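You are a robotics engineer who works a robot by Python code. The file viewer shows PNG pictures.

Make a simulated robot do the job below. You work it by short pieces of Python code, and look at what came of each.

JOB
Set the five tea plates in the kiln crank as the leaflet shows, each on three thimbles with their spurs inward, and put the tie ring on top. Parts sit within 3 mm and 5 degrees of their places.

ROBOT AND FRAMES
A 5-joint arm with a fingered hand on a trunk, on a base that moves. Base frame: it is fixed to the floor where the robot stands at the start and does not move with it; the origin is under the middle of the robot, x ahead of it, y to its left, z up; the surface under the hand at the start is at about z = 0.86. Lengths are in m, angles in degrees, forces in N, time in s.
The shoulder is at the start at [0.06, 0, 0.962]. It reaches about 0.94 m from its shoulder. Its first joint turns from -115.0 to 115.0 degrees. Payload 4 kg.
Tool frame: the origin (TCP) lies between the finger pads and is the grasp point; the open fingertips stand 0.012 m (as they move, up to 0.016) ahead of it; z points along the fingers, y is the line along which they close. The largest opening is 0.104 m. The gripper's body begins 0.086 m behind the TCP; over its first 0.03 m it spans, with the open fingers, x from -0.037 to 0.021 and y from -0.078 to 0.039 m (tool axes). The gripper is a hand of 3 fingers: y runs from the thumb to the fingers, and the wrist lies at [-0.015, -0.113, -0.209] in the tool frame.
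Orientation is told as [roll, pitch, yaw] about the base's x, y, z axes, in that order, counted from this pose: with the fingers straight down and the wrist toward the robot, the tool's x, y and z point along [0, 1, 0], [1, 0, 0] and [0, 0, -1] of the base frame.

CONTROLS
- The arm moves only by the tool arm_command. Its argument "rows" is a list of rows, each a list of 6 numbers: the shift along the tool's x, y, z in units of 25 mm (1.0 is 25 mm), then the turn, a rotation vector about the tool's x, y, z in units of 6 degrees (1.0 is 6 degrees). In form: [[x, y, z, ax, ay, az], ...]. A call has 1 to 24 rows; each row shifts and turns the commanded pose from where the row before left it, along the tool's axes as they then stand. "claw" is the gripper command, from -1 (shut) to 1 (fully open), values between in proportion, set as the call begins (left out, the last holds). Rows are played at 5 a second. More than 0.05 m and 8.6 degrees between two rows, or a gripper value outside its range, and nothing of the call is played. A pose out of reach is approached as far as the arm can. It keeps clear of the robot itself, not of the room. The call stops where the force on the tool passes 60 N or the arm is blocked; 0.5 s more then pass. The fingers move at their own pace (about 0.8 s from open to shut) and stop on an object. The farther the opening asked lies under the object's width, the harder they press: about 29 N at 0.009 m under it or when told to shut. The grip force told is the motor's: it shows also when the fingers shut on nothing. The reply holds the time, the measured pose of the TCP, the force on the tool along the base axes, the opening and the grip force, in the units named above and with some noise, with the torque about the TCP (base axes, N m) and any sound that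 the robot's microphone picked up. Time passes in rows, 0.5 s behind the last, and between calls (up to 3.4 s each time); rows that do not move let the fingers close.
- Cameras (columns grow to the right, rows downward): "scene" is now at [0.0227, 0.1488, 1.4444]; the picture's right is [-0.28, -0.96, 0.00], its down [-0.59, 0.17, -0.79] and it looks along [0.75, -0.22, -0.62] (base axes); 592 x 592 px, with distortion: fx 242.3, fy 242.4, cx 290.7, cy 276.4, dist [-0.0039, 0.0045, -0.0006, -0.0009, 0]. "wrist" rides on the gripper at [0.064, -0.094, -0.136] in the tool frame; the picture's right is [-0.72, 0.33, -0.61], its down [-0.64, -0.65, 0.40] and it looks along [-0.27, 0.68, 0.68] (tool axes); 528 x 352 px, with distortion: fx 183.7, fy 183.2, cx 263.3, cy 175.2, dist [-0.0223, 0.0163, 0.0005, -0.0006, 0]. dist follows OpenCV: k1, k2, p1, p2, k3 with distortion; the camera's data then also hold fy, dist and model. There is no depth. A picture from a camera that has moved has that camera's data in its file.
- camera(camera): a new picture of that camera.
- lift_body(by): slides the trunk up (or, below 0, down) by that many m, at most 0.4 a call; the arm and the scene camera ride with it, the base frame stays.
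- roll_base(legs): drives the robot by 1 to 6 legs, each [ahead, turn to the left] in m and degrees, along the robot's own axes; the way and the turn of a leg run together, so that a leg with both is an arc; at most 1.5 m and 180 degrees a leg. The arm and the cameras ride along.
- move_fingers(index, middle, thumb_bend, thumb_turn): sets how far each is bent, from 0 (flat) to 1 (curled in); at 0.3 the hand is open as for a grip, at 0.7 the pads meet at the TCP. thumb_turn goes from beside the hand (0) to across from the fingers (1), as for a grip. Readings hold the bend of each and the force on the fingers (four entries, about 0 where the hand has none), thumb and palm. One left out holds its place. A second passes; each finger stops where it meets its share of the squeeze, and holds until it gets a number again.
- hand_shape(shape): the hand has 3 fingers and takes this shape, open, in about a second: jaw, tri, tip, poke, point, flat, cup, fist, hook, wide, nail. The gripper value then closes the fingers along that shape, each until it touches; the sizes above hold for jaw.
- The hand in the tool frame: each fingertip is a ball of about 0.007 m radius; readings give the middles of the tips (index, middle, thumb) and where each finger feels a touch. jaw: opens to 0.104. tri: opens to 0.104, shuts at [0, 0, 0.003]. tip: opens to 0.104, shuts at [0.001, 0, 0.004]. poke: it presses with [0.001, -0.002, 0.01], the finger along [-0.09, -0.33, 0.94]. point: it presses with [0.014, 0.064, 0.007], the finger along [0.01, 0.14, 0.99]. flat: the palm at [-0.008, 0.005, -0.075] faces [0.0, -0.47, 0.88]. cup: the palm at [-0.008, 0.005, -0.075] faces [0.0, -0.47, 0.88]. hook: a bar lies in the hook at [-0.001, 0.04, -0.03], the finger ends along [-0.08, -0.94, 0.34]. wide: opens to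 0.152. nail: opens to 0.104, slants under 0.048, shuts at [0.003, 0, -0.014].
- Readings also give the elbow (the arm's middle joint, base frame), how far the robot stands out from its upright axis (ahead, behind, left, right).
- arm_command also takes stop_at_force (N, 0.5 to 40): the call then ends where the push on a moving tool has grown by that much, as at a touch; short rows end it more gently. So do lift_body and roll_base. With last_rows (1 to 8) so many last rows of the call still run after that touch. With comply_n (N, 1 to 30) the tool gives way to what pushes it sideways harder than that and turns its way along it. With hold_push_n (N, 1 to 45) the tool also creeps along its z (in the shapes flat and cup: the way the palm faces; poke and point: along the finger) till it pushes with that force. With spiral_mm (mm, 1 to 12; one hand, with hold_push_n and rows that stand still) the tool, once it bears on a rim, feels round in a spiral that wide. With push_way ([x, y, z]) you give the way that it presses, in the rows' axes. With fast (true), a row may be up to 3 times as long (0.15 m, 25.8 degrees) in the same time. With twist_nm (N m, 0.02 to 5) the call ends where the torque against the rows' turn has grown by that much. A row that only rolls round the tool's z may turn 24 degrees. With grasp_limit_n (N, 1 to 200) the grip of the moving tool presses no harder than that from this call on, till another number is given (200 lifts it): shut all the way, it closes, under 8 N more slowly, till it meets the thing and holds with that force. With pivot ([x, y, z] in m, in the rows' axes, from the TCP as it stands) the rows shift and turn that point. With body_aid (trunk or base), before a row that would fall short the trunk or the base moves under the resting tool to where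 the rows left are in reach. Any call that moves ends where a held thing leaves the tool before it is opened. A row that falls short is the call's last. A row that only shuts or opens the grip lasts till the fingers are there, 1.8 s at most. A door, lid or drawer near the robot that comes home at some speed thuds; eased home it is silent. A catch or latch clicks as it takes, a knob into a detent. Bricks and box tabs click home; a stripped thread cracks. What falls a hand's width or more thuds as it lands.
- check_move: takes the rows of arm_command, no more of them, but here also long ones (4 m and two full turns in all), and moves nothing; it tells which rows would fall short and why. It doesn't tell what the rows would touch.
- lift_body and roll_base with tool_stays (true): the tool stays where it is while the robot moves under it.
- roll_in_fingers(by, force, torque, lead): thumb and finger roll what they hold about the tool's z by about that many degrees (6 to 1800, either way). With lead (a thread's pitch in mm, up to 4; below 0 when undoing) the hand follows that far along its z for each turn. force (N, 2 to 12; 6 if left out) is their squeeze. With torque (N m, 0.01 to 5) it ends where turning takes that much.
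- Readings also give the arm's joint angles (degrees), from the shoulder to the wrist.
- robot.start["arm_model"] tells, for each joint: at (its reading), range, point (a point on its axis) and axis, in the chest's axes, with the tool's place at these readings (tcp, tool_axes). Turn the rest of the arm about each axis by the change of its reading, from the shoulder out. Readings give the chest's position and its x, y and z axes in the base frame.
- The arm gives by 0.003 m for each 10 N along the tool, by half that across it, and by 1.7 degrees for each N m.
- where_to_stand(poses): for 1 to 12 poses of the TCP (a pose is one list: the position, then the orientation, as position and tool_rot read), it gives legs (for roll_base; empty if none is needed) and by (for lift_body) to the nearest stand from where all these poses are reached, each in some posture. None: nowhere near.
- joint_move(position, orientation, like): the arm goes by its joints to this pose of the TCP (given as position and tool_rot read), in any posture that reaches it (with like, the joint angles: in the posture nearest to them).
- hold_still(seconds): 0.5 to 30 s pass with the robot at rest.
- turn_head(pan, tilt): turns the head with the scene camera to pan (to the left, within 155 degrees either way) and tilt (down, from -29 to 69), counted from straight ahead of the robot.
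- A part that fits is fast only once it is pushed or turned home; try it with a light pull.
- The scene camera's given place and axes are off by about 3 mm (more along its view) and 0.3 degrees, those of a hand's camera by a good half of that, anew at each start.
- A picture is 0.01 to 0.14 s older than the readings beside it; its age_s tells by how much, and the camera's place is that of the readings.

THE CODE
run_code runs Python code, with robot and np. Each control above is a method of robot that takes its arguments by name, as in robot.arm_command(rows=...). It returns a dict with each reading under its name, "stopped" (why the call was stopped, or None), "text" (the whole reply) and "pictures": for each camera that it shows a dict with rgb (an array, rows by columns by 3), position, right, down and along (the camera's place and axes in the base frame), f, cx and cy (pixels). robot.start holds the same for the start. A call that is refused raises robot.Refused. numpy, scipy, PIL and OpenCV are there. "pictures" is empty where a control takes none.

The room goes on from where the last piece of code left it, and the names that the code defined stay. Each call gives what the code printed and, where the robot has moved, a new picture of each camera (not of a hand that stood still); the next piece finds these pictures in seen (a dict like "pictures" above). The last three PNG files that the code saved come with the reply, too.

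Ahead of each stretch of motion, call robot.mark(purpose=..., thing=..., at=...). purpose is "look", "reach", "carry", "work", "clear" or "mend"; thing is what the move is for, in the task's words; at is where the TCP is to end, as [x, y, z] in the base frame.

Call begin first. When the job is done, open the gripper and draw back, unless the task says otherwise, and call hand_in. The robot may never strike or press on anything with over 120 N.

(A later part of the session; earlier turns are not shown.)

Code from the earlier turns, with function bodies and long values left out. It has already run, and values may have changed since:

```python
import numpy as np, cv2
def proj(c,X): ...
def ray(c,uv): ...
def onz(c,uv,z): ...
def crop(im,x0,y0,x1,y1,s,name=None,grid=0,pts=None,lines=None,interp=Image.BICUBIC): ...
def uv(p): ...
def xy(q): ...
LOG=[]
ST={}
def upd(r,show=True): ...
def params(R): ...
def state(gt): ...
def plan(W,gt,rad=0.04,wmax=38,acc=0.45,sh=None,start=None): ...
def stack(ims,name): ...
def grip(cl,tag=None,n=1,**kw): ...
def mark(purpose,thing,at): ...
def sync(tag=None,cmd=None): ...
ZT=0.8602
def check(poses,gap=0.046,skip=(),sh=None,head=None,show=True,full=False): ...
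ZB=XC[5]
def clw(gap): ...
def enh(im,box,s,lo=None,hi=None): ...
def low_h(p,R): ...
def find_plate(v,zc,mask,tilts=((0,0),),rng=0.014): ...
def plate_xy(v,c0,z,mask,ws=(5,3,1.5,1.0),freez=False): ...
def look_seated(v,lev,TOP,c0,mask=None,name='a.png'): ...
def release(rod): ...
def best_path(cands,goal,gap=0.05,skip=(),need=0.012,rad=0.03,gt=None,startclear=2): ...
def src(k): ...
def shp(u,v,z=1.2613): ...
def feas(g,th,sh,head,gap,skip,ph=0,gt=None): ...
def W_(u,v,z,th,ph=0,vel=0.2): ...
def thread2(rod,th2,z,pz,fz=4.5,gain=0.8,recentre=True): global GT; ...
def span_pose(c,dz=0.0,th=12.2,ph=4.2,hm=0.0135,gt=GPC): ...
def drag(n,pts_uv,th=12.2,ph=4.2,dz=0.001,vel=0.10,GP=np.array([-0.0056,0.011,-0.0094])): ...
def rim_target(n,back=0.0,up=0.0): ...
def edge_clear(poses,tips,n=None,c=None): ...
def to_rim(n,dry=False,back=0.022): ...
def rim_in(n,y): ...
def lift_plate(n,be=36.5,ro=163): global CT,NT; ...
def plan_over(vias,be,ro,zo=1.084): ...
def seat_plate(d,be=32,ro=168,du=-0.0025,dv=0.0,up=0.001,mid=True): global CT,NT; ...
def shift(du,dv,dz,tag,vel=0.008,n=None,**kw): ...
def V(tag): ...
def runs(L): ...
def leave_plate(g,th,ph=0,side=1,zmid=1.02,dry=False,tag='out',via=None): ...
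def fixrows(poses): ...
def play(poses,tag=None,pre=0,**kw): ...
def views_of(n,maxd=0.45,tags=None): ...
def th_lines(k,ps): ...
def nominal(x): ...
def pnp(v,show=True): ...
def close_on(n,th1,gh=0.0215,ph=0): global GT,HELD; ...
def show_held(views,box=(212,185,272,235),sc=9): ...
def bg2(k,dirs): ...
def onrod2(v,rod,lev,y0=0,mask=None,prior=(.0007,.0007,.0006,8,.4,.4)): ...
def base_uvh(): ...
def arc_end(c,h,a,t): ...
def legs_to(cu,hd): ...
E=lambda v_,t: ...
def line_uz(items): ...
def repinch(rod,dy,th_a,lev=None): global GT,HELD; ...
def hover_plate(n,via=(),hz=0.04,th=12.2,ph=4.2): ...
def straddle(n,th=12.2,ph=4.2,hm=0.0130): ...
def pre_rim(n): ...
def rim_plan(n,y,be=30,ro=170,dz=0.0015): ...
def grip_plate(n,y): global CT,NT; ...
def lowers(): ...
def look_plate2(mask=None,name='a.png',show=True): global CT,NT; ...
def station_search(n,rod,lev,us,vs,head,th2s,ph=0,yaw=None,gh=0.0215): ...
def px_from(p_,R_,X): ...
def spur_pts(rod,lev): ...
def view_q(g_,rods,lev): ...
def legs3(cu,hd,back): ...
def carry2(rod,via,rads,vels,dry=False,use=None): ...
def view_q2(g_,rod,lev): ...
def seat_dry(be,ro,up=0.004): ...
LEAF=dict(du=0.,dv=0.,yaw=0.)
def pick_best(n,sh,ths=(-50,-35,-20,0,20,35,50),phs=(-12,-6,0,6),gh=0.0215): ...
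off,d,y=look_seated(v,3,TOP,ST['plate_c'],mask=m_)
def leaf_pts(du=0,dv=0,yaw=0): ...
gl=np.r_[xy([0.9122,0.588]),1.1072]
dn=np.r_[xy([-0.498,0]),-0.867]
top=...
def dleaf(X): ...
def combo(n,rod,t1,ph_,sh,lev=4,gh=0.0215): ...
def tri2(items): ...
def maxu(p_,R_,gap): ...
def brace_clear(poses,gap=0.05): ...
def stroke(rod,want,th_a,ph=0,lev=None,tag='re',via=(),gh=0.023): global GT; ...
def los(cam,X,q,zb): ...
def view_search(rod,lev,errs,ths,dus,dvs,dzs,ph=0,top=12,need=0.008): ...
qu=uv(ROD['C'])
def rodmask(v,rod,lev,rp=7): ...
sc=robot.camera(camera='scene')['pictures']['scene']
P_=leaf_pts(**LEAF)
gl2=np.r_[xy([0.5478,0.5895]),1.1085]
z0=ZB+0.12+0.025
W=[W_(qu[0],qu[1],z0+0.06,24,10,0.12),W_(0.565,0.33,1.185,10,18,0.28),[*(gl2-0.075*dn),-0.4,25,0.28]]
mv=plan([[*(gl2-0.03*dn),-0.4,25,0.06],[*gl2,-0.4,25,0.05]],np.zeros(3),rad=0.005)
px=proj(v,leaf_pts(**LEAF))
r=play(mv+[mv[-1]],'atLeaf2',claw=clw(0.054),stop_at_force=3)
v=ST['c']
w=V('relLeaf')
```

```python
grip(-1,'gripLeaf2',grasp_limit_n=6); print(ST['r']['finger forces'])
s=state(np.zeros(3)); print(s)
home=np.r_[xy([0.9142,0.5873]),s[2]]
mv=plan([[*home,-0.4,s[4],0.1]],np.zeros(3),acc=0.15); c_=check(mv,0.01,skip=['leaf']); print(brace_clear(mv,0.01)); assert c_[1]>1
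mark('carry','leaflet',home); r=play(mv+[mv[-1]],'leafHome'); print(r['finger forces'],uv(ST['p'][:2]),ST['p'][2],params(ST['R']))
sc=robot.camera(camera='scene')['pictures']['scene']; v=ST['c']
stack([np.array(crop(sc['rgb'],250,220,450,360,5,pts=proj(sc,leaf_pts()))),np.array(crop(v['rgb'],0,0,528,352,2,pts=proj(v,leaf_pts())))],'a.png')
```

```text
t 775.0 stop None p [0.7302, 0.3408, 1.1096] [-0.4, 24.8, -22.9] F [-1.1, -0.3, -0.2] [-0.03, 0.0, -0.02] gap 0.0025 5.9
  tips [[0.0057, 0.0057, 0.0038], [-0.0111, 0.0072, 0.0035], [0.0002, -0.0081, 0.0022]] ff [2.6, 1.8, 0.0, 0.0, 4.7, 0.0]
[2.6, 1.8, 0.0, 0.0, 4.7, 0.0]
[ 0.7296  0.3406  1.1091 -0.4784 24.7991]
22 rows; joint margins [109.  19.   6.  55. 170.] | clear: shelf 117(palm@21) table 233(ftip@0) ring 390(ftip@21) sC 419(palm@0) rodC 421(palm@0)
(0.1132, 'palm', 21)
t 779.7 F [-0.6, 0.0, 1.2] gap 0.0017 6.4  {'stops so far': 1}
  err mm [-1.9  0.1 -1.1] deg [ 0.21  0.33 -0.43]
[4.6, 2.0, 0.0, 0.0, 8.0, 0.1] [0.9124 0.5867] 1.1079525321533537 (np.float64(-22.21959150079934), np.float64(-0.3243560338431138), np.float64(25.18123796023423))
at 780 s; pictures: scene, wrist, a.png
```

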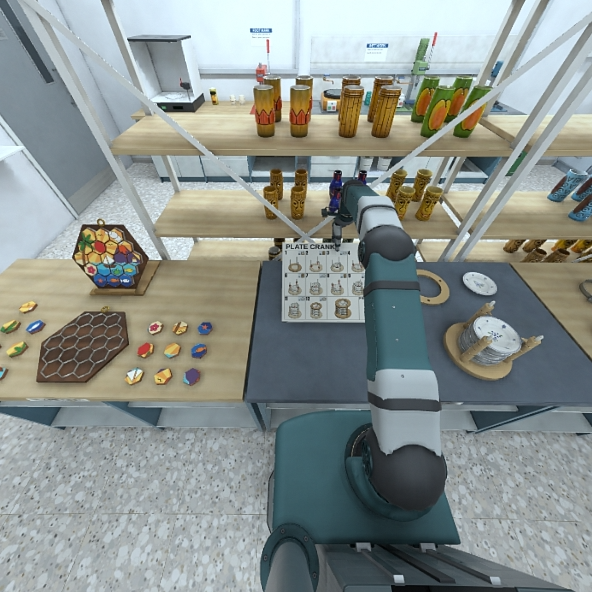

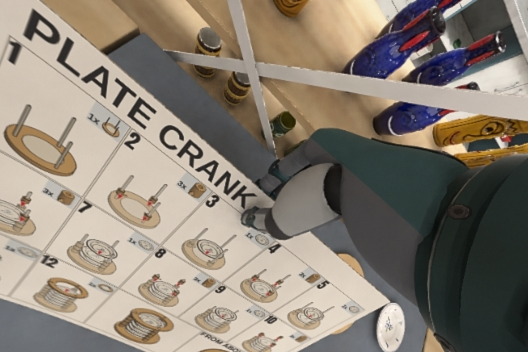

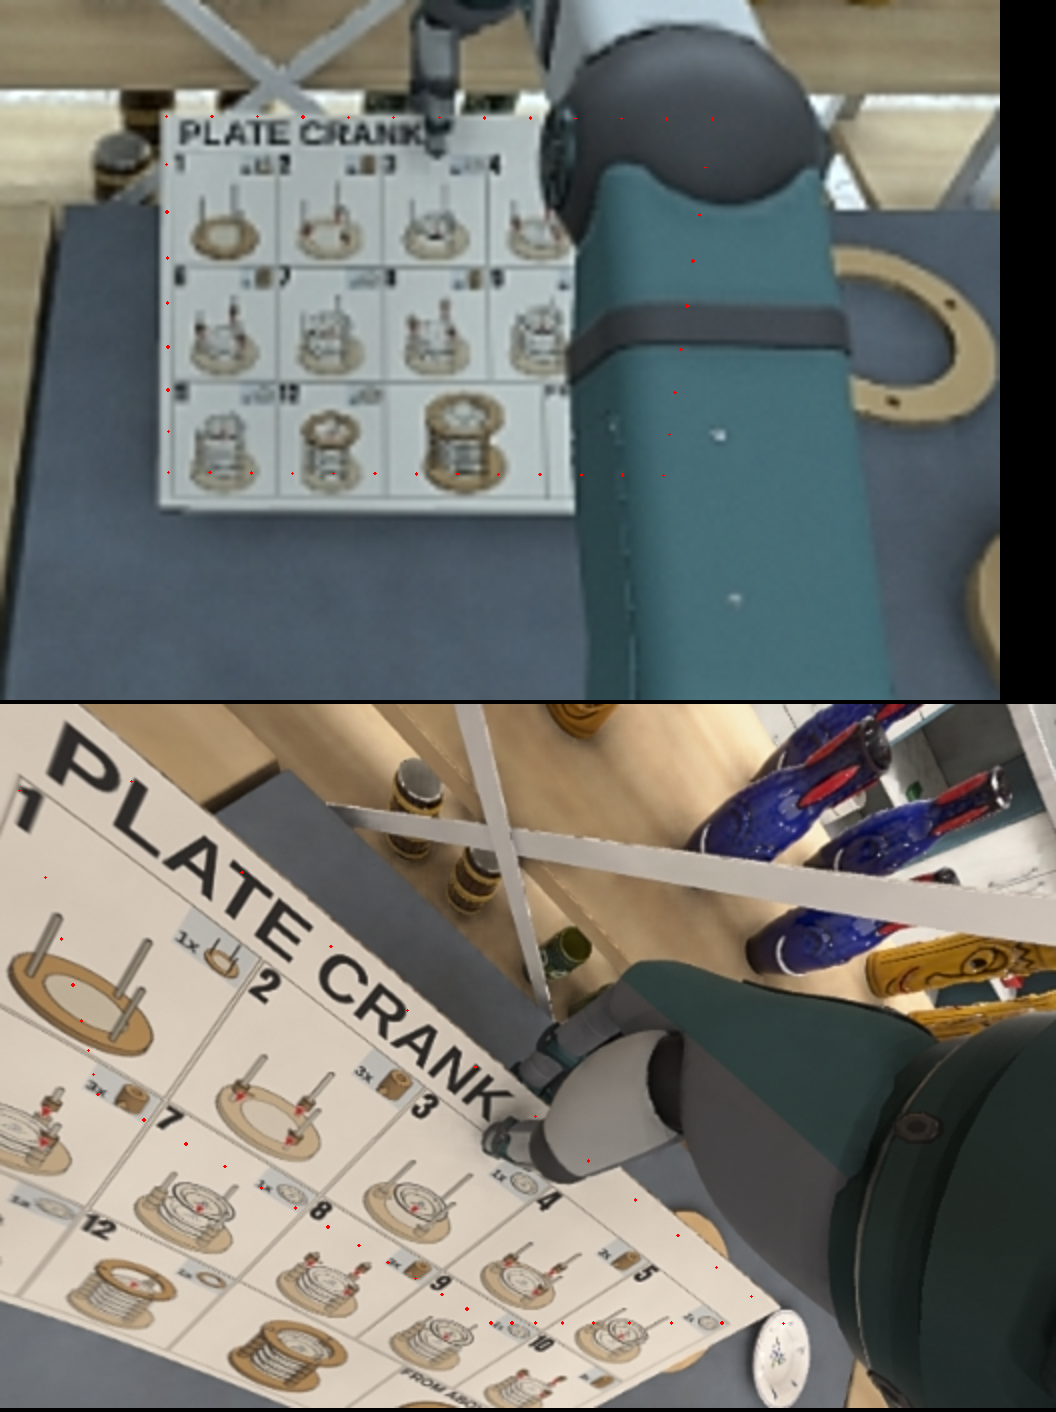

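```python
crop(sc['rgb'],270,230,380,335,9).save('a.png')
w=V('overLeaf2') ; crop(w['rgb'],80,110,300,290,5).save('b.png')
for t in ('rideLeaf','overLeaf','atLeaf','offLeaf'): print(t,V(t)['position'])
crop(V('offLeaf')['rgb'],0,0,528,352,2).save('c.png')
print(robot.hold_still(seconds=0.5)['text'][:400]) if False else None
```

```text
rideLeaf [0.8856 0.3517 1.3211]
overLeaf [1.0586 0.2783 1.3152]
atLeaf [1.0505 0.2791 1.2689]
offLeaf [1.0053 0.326  1.1766]
at 780 s; pictures: a.png, b.png, c.png
```

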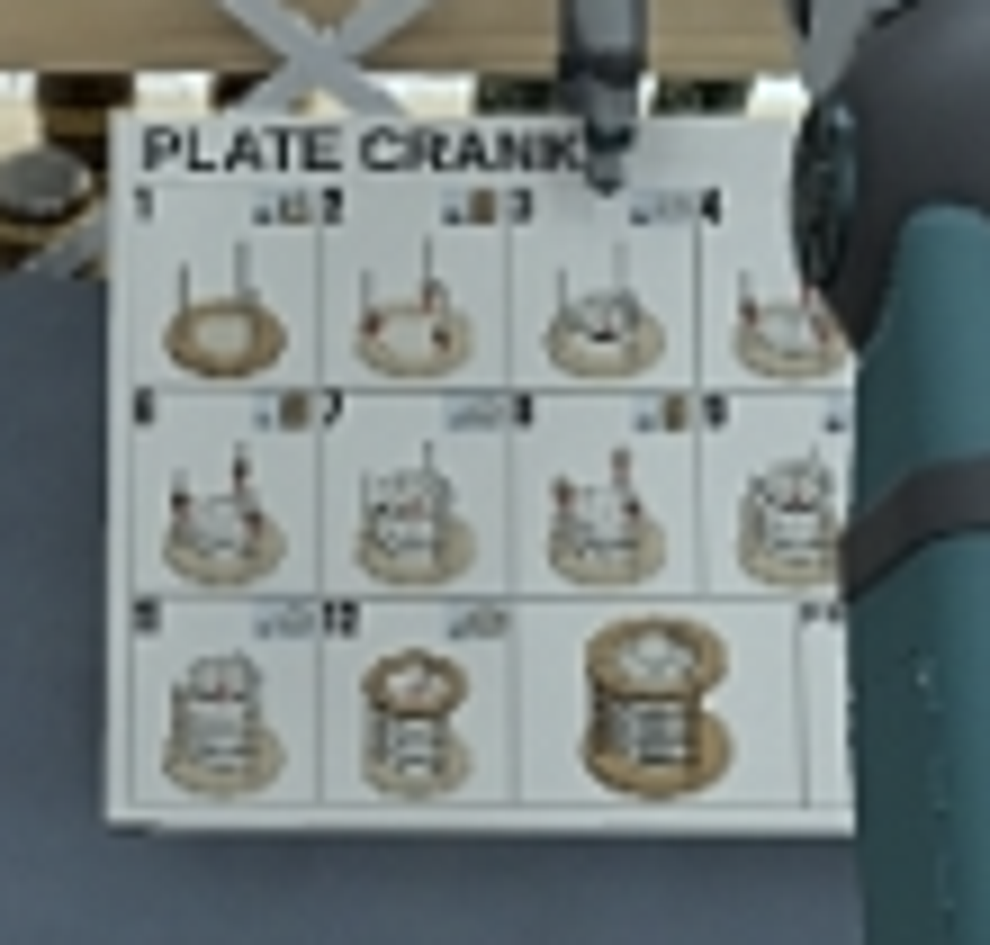

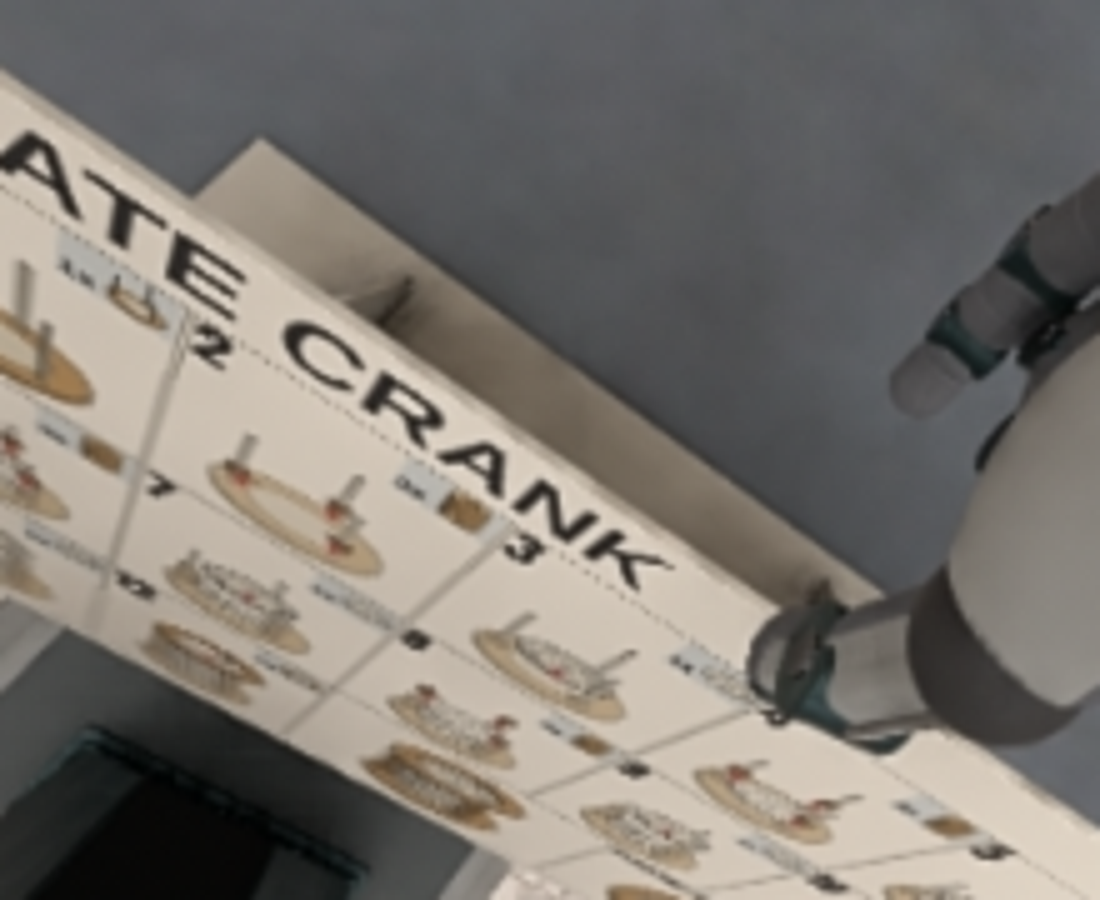

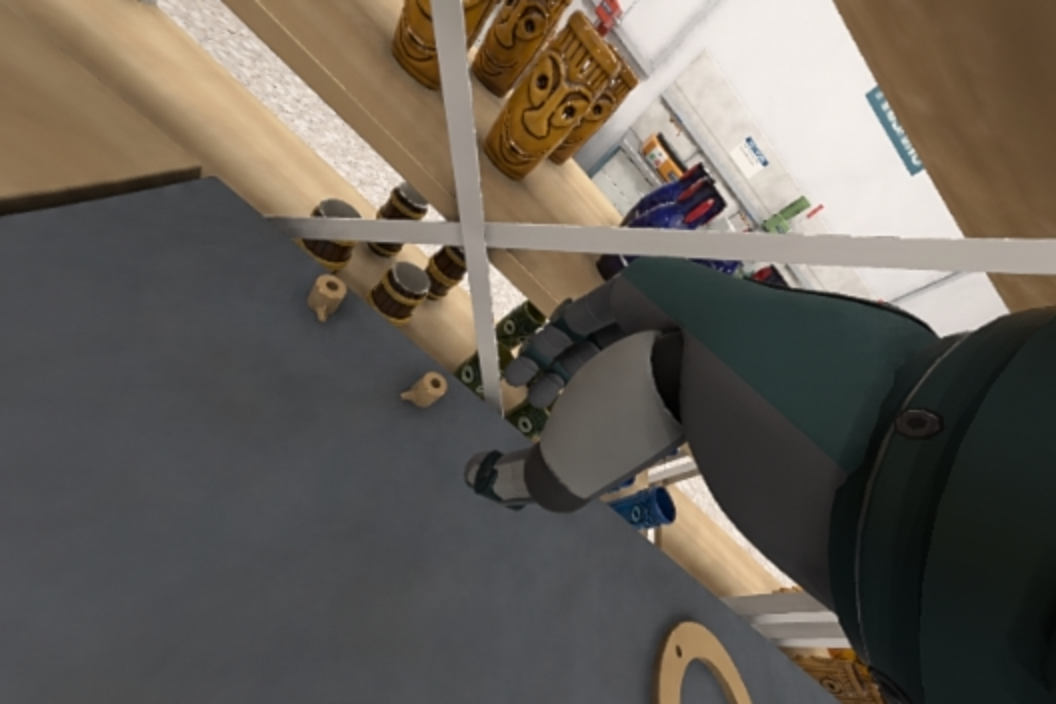

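```python
def uvz(P): return np.r_[uv(P[:2]),P[2]]
w=V('overLeaf2')
for px_ in ((80+262/5,110+138/5),(80+878/5,110+595/5)):
    print('foot rear',uvz(onz(w,np.array(px_),ZT+0.003)))
def on_v(c,px,v0):
    d=ray(c,np.array(px,float)); d=np.array(d).reshape(-1)[-3:]; o=np.array(c['position']); t=(v0-uv(o[:2])[1])/uv(d[:2])[1]; return uvz(o+t*d)
def ray_uz(c,px):
    d=np.array(ray(c,np.array(px,float))).reshape(-1)[-3:]; o=np.array(c['position']); return uvz(o),np.r_[uv(d[:2]),d[2]]
v=ST['c']
# top and bottom edges seen by both cameras -> (u,z) of each edge
def edge_uz(obs):
    A=[];B=[]
    for c,px in obs:
        o,d=ray_uz(c,px); n=np.array([-d[2],d[0]]); n/=np.linalg.norm(n); A.append(n); B.append(n@o[[0,2]])
    x,res,_,_=np.linalg.lstsq(np.array(A),np.array(B),rcond=None); return x,(np.array(A)@x-B).round(4)
top=edge_uz([(sc,(270+400/9,230+115/9)),(sc,(270+750/9,230+119/9)),(v,(140,91)),(v,(386,301))])
bot=edge_uz([(sc,(270+400/9,230+822/9)),(sc,(270+750/9,230+824/9)),(v,(0,295)),(v,(140,351))])
print(top,bot); d=top[0]-bot[0]; print('len',np.linalg.norm(d),'slope from vertical',np.degrees(np.arctan2(d[0],d[1])))
crop(v['rgb'],0,0,528,352,2,pts=np.array([(140,91),(386,301),(0,295),(140,351)])).save('a.png')
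```

```text
Traceback (most recent call last):
  File "code377", line 4, in <module>
    print('foot rear',uvz(onz(w,np.array(px_),ZT+0.003)))
                      ~~~^^^^^^^^^^^^^^^^^^^^^^^^^^^^^^^
  File "code377", line 1, in uvz
    def uvz(P): return np.r_[uv(P[:2]),P[2]]
                                       ~^^^
IndexError: index 2 is out of bounds for axis 0 with size 1
at 780 s; pictures: none, as the robot has not moved
```

```python
def uvz(P): P=np.array(P).reshape(-1); return np.r_[uv(P[:2]),P[2]]
for px_ in ((80+262/5,110+138/5),(80+878/5,110+595/5)):
    print('foot rear',uvz(onz(w,np.array(px_),ZT+0.003)))
def ray_uz(c,px):
    d=np.array(ray(c,np.array(px,float))).reshape(-1)[-3:]; o=np.array(c['position']); return uvz(o),np.r_[uv(d[:2]),d[2]]
v=ST['c']
def edge_uz(obs):
    A=[];B=[]
    for c,px in obs:
        o,d=ray_uz(c,px); n=np.array([-d[2],d[0]]); n/=np.linalg.norm(n); A.append(n); B.append(n@o[[0,2]])
    x,res,_,_=np.linalg.lstsq(np.array(A),np.array(B),rcond=None); return x,(np.array(A)@x-B).round(4)
top=edge_uz([(sc,(270+400/9,230+115/9)),(sc,(270+750/9,230+119/9)),(v,(140,91)),(v,(386,301))])
bot=edge_uz([(sc,(270+400/9,230+822/9)),(sc,(270+750/9,230+824/9)),(v,(0,295)),(v,(140,351))])
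print(top,bot); d=top[0]-bot[0]; print('len',np.linalg.norm(d),'slope from vertical',np.degrees(np.arctan2(d[0],d[1])))
crop(v['rgb'],0,0,528,352,2,pts=np.array([(140,91),(386,301),(0,295),(140,351)])).save('a.png')
print(ST['r']['text'][:700])
```

```text
foot rear [0.5961 0.8024 0.8632]
foot rear [0.5993 0.4353 0.8632]
(array([0.9254, 1.119 ]), array([-0.0005,  0.0005, -0.0007,  0.0007])) (array([0.6857, 0.9394]), array([ 0.    ,  0.    , -0.0019,  0.0019]))
len 0.29951072631843145 slope from vertical 53.156505119886106
t: 779.7
position: [1.0662, 0.2032, 1.1084]
tool_rot: [-0.3, 25.1, -22.2]
wrist_force: [-0.6, 0.0, 1.2]
ft_torque: [0.04, 0.09, -0.02]
finger_gap: 0.0017
grip_force: 6.4
shape: jaw
bend: [0.7, 0.7, 0.69, 1.0]
finger forces: [4.6, 2.0, 0.0, 0.0, 8.0, 0.1]
fingertips: [[0.0072, 0.0057, 0.0034], [-0.0107, 0.0065, 0.0042], [-0.0001, -0.0089, 0.0034]]
touch: [[0.0079, 0.0099, -0.0152], [-0.0113, 0.0018, 0.0011], [0.0005, -0.0043, 0.0053]]
joint angles: [1.8, 56.8, 0.0, 50.6, 0.0, 60.8, -1.4]
elbow: [0.7282, 0.3324, 1.4152]
joints allow a turn about the tool's z of: [0.0, 0.0]
trunk travel left (down, up): [-0.775, 0.215]
robot x, y, heading: [0.3944, 0.4768, -21.7]
stands out: [0.803, 0.286, 0.32
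at 780 s; pictures: a.png
```

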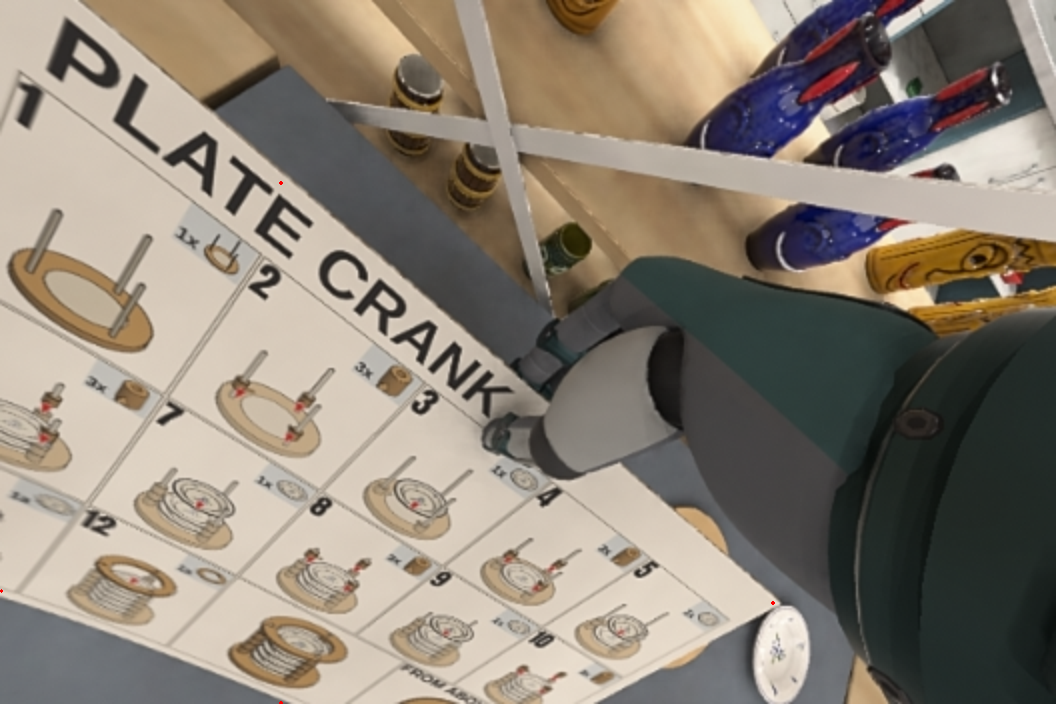

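```python
s=state(np.zeros(3)); su=uv(s[:2]); piv=np.array([0.8625,ZT]); d=np.array([su[0],s[2]])-piv; rad_=np.linalg.norm(d); a0=np.degrees(np.arctan2(d[0],d[1])); print(su,s[2],rad_,a0)
W=[W_(piv[0]+rad_*np.sin(np.radians(a)),su[1],ZT+rad_*np.cos(np.radians(a)),-0.4,25,0.06) for a in np.linspace(a0,a0-23.3,7)[1:]]
mv=plan(W,np.zeros(3),acc=0.1,rad=0.008); c_=check(mv,0.01,skip=['leaf']); assert c_[1]>1; print(uvz(mv[-1][0]))
mark('mend','leaflet',mv[-1][0]); r=play(mv+[mv[-1]],'leafRock'); print(r['finger forces'],r['touch'],uvz(ST['p']))
sc=robot.camera(camera='scene')['pictures']['scene']; v=ST['c']
stack([np.array(crop(sc['rgb'],250,220,450,360,5,pts=proj(sc,leaf_pts(-0.102)))),np.array(crop(v['rgb'],0,0,528,352,2,pts=proj(v,leaf_pts(-0.102))))],'a.png')
```

```text
[0.9124 0.5867] 1.1079525321533537 0.25272180019268675 11.38090230710757
12 rows; joint margins [110.  55.  50.  55. 170.] | clear: shelf 121(palm@0) table 231(ftip@11) ring 389(ftip@0) crank 484(ftip@11) sC 484(ftip@11)
[0.8103 0.5867 1.1075]
t 782.6 F [0.9, 0.3, 1.2] gap 0.0017 6.5  {'stops so far': 1}
  err mm [ 0.2 -1.6 -0. ] deg [-0.21 -0.25  0.28]
[4.2, 1.9, 0.0, 0.1, 5.8, 0.0] [[0.0065, 0.0009, 0.0033], [-0.0105, 0.0002, 0.003], [0.0018, -0.003, 0.0028]] [0.8111 0.5852 1.1074]
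at 783 s; pictures: scene, wrist, a.png
```

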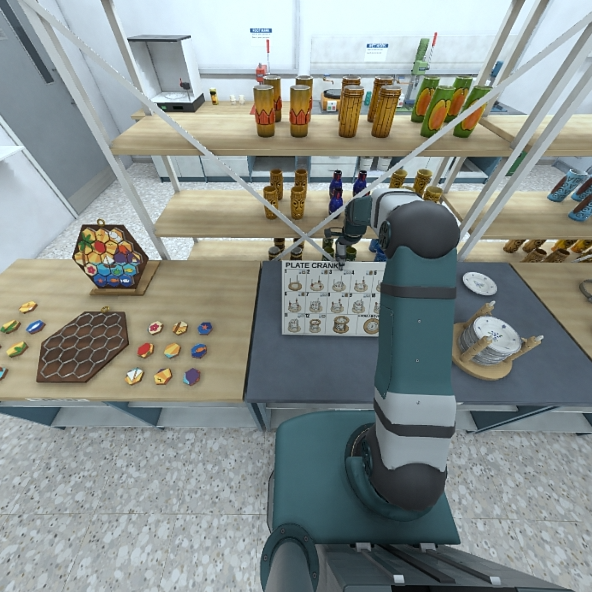

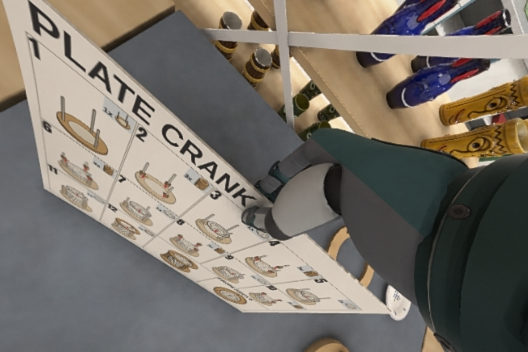

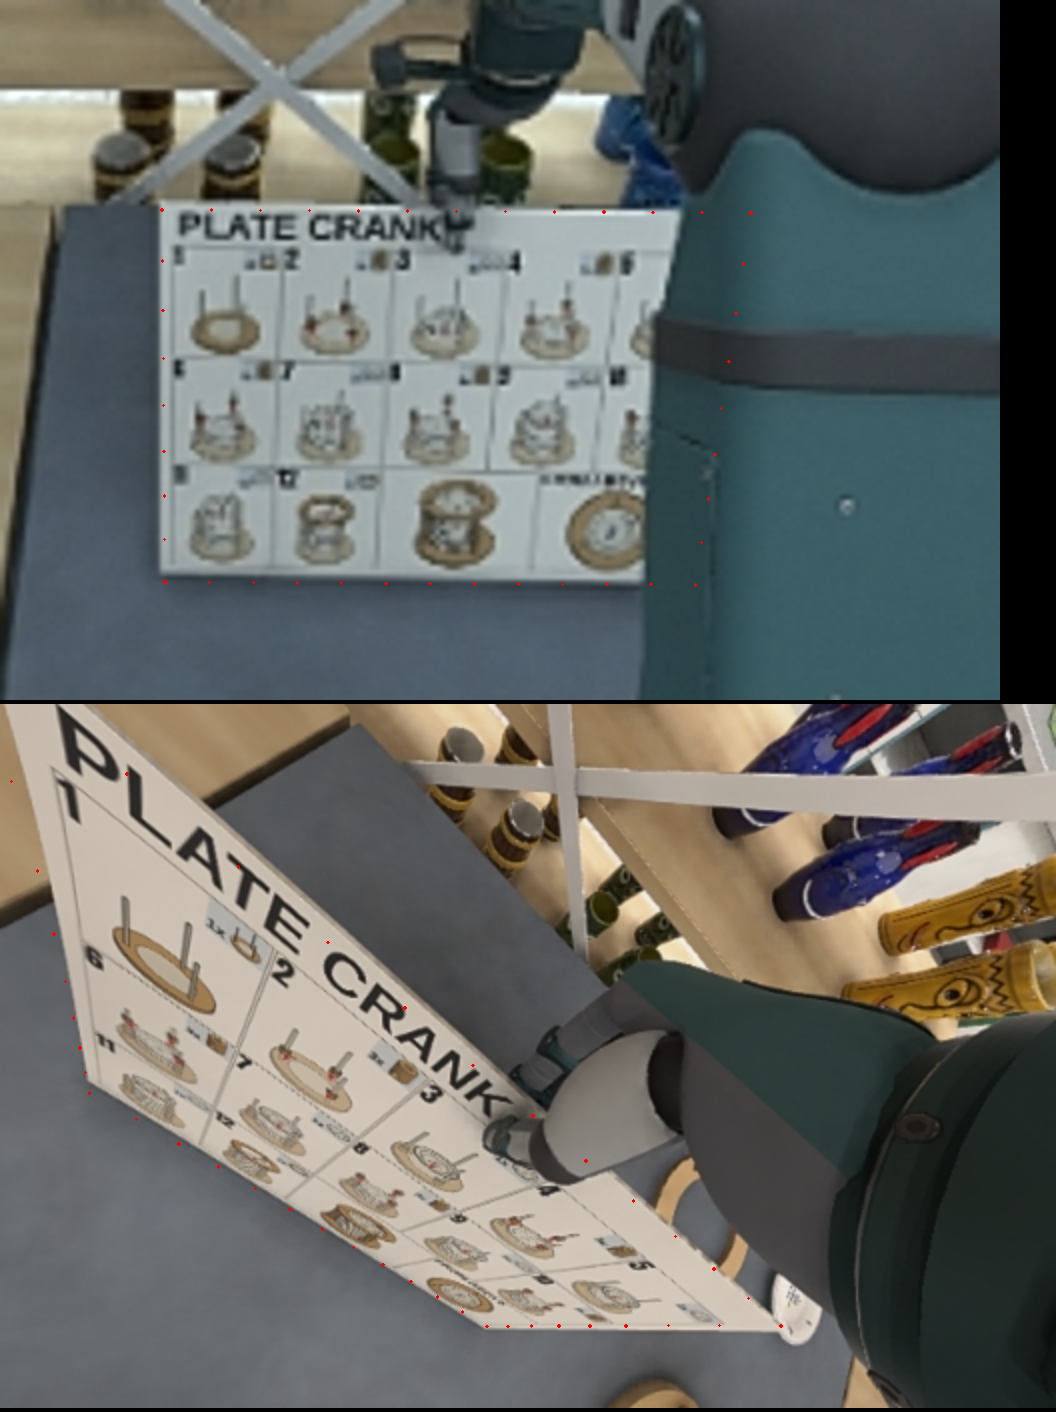

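```python
s=state(np.zeros(3)); su=uv(s[:2]); zr=1.108
W=[W_(su[0]-0.002,0.586,zr+0.009,-0.4,25,0.03),W_(0.900,0.587,zr+0.009,-0.4,25,0.06),W_(0.9135,0.587,zr+0.0005,-0.4,25,0.025)]
mv=plan(W,np.zeros(3),acc=0.1,rad=0.005); c_=check(mv,0.01,skip=['leaf']); assert c_[1]>1
mark('carry','leaflet',mv[-1][0]); r=play(mv+[mv[-1]],'leafHome2'); print(r['finger forces'],r['touch'],uvz(ST['p']))
sc=robot.camera(camera='scene')['pictures']['scene']; v=ST['c']
stack([np.array(crop(sc['rgb'],250,220,450,360,5,pts=proj(sc,leaf_pts()))),np.array(crop(v['rgb'],0,0,528,352,2,pts=proj(v,leaf_pts())))],'a.png')
```

```text
14 rows; joint margins [110.  54.  49.  54. 170.] | clear: shelf 118(palm@13) table 232(ftip@13) ring 390(ftip@13) crank 483(ftip@0) sC 484(ftip@0)
t 785.6 F [-0.7, 0.6, -1.4] gap 0.0013 6.7  {'stops so far': 1}
  err mm [-0.2  1.8 -1.1] deg [ 0.02 -0.07  0.11]
[3.3, 1.8, 0.1, 0.0, 5.1, 0.0] [[0.0061, 0.0003, 0.003], [-0.011, 0.0008, 0.0026], [-0.0008, -0.0022, 0.0031]] [0.9127 0.5886 1.1074]
at 786 s; pictures: scene, wrist, a.png
```

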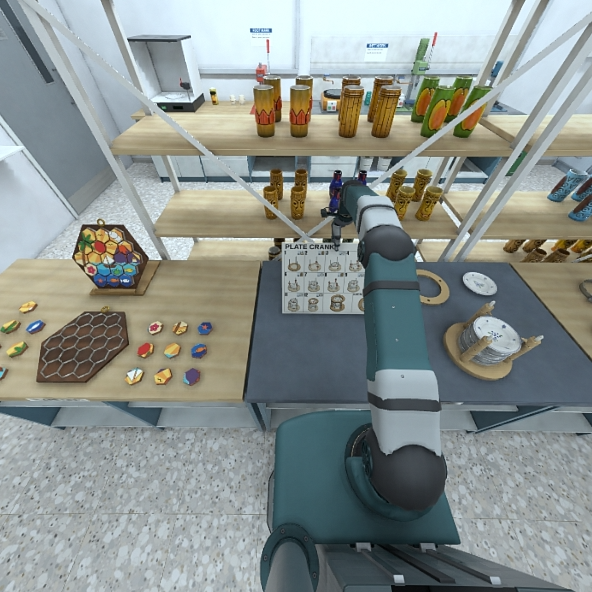

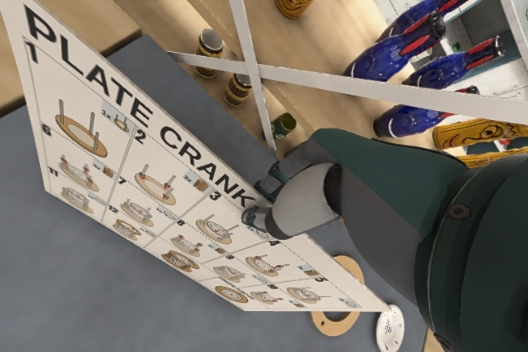

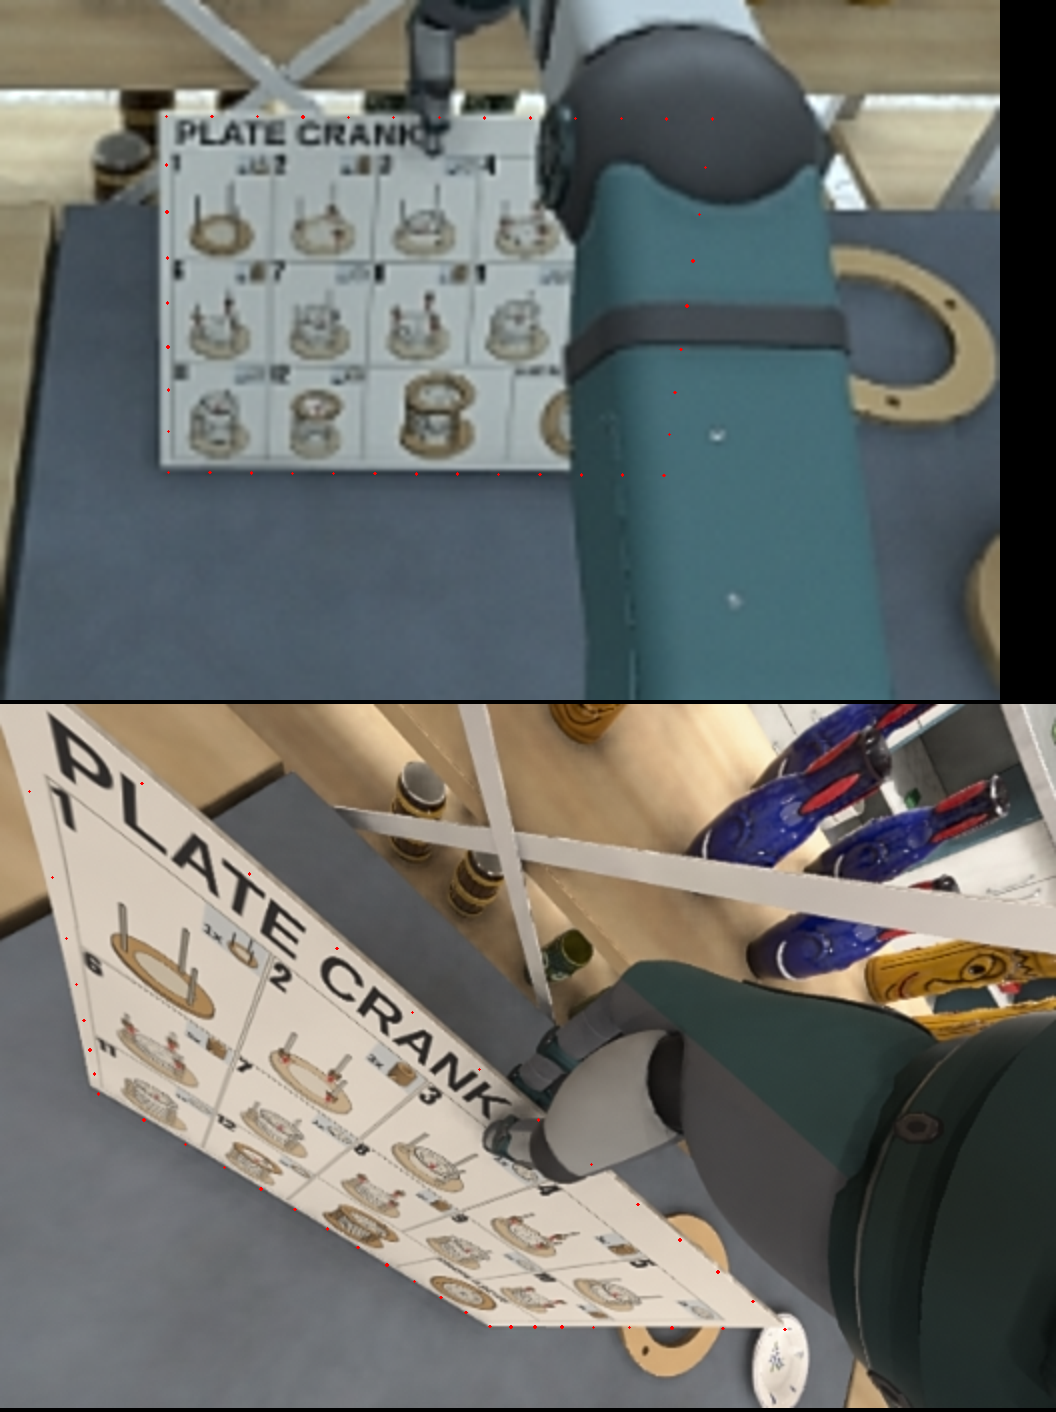

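```python
mark('clear','leaflet',gl-0.06*dn); r=robot.arm_command(rows=[[0]*6],claw=clw(0.056)); upd(r,False); sync('relLeaf2'); print(r['finger_gap'],r['finger forces'])
LEAF.update(du=0.002,dv=0.002,yaw=0.0)
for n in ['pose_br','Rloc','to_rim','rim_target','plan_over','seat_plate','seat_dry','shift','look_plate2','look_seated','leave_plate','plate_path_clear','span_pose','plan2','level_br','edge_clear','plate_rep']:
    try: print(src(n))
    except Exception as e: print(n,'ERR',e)
print(type(LOG),len(LOG)); print(LOG[-1].keys() if isinstance(LOG[-1],dict) else LOG[-1])
```

```text
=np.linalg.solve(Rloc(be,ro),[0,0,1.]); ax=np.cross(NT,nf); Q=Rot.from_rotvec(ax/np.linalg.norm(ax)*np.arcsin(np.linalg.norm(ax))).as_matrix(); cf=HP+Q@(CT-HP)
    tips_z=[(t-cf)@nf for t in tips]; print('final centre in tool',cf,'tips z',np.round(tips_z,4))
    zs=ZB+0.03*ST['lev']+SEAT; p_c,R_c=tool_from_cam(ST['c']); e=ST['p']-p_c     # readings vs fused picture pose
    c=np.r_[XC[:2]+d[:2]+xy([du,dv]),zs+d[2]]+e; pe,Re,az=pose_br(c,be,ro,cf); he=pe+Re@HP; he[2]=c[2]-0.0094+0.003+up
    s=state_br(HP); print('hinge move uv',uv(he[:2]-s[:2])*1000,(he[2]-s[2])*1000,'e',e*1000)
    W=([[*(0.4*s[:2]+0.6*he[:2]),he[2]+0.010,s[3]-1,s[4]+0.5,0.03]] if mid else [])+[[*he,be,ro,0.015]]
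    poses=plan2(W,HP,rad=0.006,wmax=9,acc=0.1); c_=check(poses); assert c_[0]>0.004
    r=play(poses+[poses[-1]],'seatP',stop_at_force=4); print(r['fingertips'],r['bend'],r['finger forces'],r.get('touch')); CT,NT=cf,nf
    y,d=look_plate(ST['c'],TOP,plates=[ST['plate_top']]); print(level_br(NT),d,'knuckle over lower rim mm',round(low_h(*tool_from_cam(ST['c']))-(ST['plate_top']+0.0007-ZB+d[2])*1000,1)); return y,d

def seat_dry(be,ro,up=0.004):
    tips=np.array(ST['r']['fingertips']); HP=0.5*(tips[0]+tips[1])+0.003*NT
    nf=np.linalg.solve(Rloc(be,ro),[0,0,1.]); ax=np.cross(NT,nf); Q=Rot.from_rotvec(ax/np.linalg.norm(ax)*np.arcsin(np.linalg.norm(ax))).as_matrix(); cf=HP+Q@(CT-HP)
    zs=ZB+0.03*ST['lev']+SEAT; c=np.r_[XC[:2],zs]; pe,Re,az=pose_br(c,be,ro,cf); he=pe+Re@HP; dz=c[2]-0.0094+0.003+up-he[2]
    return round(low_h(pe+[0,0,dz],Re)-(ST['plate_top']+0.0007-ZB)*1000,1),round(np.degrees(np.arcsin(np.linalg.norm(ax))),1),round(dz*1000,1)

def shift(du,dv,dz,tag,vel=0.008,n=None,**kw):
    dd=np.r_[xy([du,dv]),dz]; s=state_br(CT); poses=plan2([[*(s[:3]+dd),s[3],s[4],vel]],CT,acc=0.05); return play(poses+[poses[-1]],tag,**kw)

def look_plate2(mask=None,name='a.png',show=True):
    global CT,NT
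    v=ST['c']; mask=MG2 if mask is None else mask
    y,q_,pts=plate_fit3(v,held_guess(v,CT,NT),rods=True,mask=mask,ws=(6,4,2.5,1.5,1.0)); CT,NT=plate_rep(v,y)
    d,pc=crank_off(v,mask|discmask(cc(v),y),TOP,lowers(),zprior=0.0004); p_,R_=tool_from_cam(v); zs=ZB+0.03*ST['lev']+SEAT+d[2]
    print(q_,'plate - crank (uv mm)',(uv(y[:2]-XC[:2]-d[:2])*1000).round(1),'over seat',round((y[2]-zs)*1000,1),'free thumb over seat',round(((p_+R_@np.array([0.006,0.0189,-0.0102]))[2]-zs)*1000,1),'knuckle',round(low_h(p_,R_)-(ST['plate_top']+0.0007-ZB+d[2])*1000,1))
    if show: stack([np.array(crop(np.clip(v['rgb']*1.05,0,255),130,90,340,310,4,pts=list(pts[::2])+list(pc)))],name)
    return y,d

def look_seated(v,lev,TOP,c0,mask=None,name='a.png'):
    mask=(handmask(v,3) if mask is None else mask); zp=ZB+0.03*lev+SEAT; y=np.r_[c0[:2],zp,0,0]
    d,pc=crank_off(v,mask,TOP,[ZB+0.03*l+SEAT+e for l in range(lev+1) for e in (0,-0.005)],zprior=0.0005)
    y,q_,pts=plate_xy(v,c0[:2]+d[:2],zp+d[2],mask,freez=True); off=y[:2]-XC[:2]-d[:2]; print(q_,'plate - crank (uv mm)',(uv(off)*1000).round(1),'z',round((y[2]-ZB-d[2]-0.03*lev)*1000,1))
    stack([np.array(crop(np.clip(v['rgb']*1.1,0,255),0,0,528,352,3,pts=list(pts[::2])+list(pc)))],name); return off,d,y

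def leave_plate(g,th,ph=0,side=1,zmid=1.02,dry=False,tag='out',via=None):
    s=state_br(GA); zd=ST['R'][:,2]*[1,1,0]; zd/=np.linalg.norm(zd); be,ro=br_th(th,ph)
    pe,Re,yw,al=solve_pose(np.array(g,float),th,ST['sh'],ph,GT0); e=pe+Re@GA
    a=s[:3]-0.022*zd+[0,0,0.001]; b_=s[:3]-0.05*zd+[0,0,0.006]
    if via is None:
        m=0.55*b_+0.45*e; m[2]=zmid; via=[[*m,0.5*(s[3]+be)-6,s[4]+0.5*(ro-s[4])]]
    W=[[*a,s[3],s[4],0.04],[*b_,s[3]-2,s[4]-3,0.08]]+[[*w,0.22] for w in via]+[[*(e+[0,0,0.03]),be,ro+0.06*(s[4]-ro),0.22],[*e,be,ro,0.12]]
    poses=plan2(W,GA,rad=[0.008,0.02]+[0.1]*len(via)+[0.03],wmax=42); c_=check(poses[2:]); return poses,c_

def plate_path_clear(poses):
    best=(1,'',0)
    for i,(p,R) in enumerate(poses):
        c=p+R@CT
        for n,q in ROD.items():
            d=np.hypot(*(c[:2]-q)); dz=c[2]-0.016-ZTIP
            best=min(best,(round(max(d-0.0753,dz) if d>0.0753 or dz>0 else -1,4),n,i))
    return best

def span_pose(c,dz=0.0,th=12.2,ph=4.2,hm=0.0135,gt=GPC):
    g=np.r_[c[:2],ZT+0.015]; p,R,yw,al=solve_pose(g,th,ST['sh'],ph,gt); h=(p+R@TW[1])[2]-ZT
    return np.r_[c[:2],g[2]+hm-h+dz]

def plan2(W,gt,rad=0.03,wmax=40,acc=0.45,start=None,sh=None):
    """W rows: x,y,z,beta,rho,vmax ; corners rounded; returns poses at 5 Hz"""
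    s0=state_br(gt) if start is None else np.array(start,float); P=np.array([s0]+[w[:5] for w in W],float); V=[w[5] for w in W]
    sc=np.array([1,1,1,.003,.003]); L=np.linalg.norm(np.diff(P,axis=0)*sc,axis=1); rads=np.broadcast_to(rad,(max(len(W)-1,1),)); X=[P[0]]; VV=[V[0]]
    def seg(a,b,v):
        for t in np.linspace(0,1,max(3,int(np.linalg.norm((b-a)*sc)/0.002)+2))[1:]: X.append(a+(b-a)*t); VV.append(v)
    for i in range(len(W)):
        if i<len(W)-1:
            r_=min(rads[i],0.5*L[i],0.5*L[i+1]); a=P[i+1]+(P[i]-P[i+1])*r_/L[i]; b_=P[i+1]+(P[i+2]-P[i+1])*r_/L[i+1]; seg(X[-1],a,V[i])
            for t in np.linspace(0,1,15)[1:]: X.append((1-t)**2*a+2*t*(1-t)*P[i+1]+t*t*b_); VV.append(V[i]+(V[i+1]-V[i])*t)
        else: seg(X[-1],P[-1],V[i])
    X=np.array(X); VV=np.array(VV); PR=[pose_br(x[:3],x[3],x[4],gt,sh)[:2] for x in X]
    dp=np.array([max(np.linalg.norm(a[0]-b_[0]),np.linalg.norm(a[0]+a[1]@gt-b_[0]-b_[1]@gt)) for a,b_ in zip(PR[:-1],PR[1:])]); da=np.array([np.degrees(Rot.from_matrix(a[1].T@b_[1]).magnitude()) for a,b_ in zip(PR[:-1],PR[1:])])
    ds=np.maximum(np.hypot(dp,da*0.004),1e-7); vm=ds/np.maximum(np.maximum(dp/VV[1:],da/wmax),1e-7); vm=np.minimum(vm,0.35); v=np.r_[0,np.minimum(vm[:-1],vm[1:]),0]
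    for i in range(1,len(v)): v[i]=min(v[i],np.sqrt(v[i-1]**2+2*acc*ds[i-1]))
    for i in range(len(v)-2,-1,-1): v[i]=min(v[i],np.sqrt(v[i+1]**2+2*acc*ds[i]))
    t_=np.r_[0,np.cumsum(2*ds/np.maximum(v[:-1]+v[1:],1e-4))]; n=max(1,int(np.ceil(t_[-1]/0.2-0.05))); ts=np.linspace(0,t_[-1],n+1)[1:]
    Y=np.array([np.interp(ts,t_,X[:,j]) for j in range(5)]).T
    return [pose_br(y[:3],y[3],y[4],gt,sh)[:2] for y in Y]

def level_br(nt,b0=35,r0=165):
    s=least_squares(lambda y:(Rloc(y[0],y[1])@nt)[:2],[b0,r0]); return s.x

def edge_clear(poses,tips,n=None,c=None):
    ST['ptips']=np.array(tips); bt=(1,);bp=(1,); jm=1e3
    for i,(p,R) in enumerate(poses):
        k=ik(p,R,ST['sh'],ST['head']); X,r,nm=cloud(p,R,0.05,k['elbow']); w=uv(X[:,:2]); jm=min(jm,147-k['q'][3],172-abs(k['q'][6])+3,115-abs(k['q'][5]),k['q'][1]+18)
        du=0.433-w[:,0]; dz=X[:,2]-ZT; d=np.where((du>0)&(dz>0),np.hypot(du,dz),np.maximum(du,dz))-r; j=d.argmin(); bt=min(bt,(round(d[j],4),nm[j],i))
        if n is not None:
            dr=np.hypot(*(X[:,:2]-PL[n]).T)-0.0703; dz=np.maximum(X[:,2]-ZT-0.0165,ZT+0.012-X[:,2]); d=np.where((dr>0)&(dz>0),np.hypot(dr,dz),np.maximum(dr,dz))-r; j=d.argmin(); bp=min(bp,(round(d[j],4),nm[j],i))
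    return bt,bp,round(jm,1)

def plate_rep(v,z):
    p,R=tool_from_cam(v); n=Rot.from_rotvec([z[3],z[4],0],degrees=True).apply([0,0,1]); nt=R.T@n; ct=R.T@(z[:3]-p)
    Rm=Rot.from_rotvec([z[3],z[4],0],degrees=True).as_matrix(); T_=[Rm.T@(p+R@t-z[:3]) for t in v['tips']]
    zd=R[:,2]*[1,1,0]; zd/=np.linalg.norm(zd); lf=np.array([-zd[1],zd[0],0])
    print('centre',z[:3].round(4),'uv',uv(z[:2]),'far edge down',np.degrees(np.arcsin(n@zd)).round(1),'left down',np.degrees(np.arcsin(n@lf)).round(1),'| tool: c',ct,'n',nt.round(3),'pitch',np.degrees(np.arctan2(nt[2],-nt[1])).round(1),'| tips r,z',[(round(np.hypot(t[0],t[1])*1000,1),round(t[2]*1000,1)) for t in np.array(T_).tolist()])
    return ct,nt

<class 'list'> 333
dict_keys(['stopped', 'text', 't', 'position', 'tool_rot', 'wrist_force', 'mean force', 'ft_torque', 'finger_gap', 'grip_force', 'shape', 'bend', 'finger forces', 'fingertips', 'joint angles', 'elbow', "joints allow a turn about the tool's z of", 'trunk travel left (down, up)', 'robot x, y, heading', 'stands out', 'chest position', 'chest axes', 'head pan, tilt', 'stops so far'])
at 787 s; pictures: scene, wrist
```

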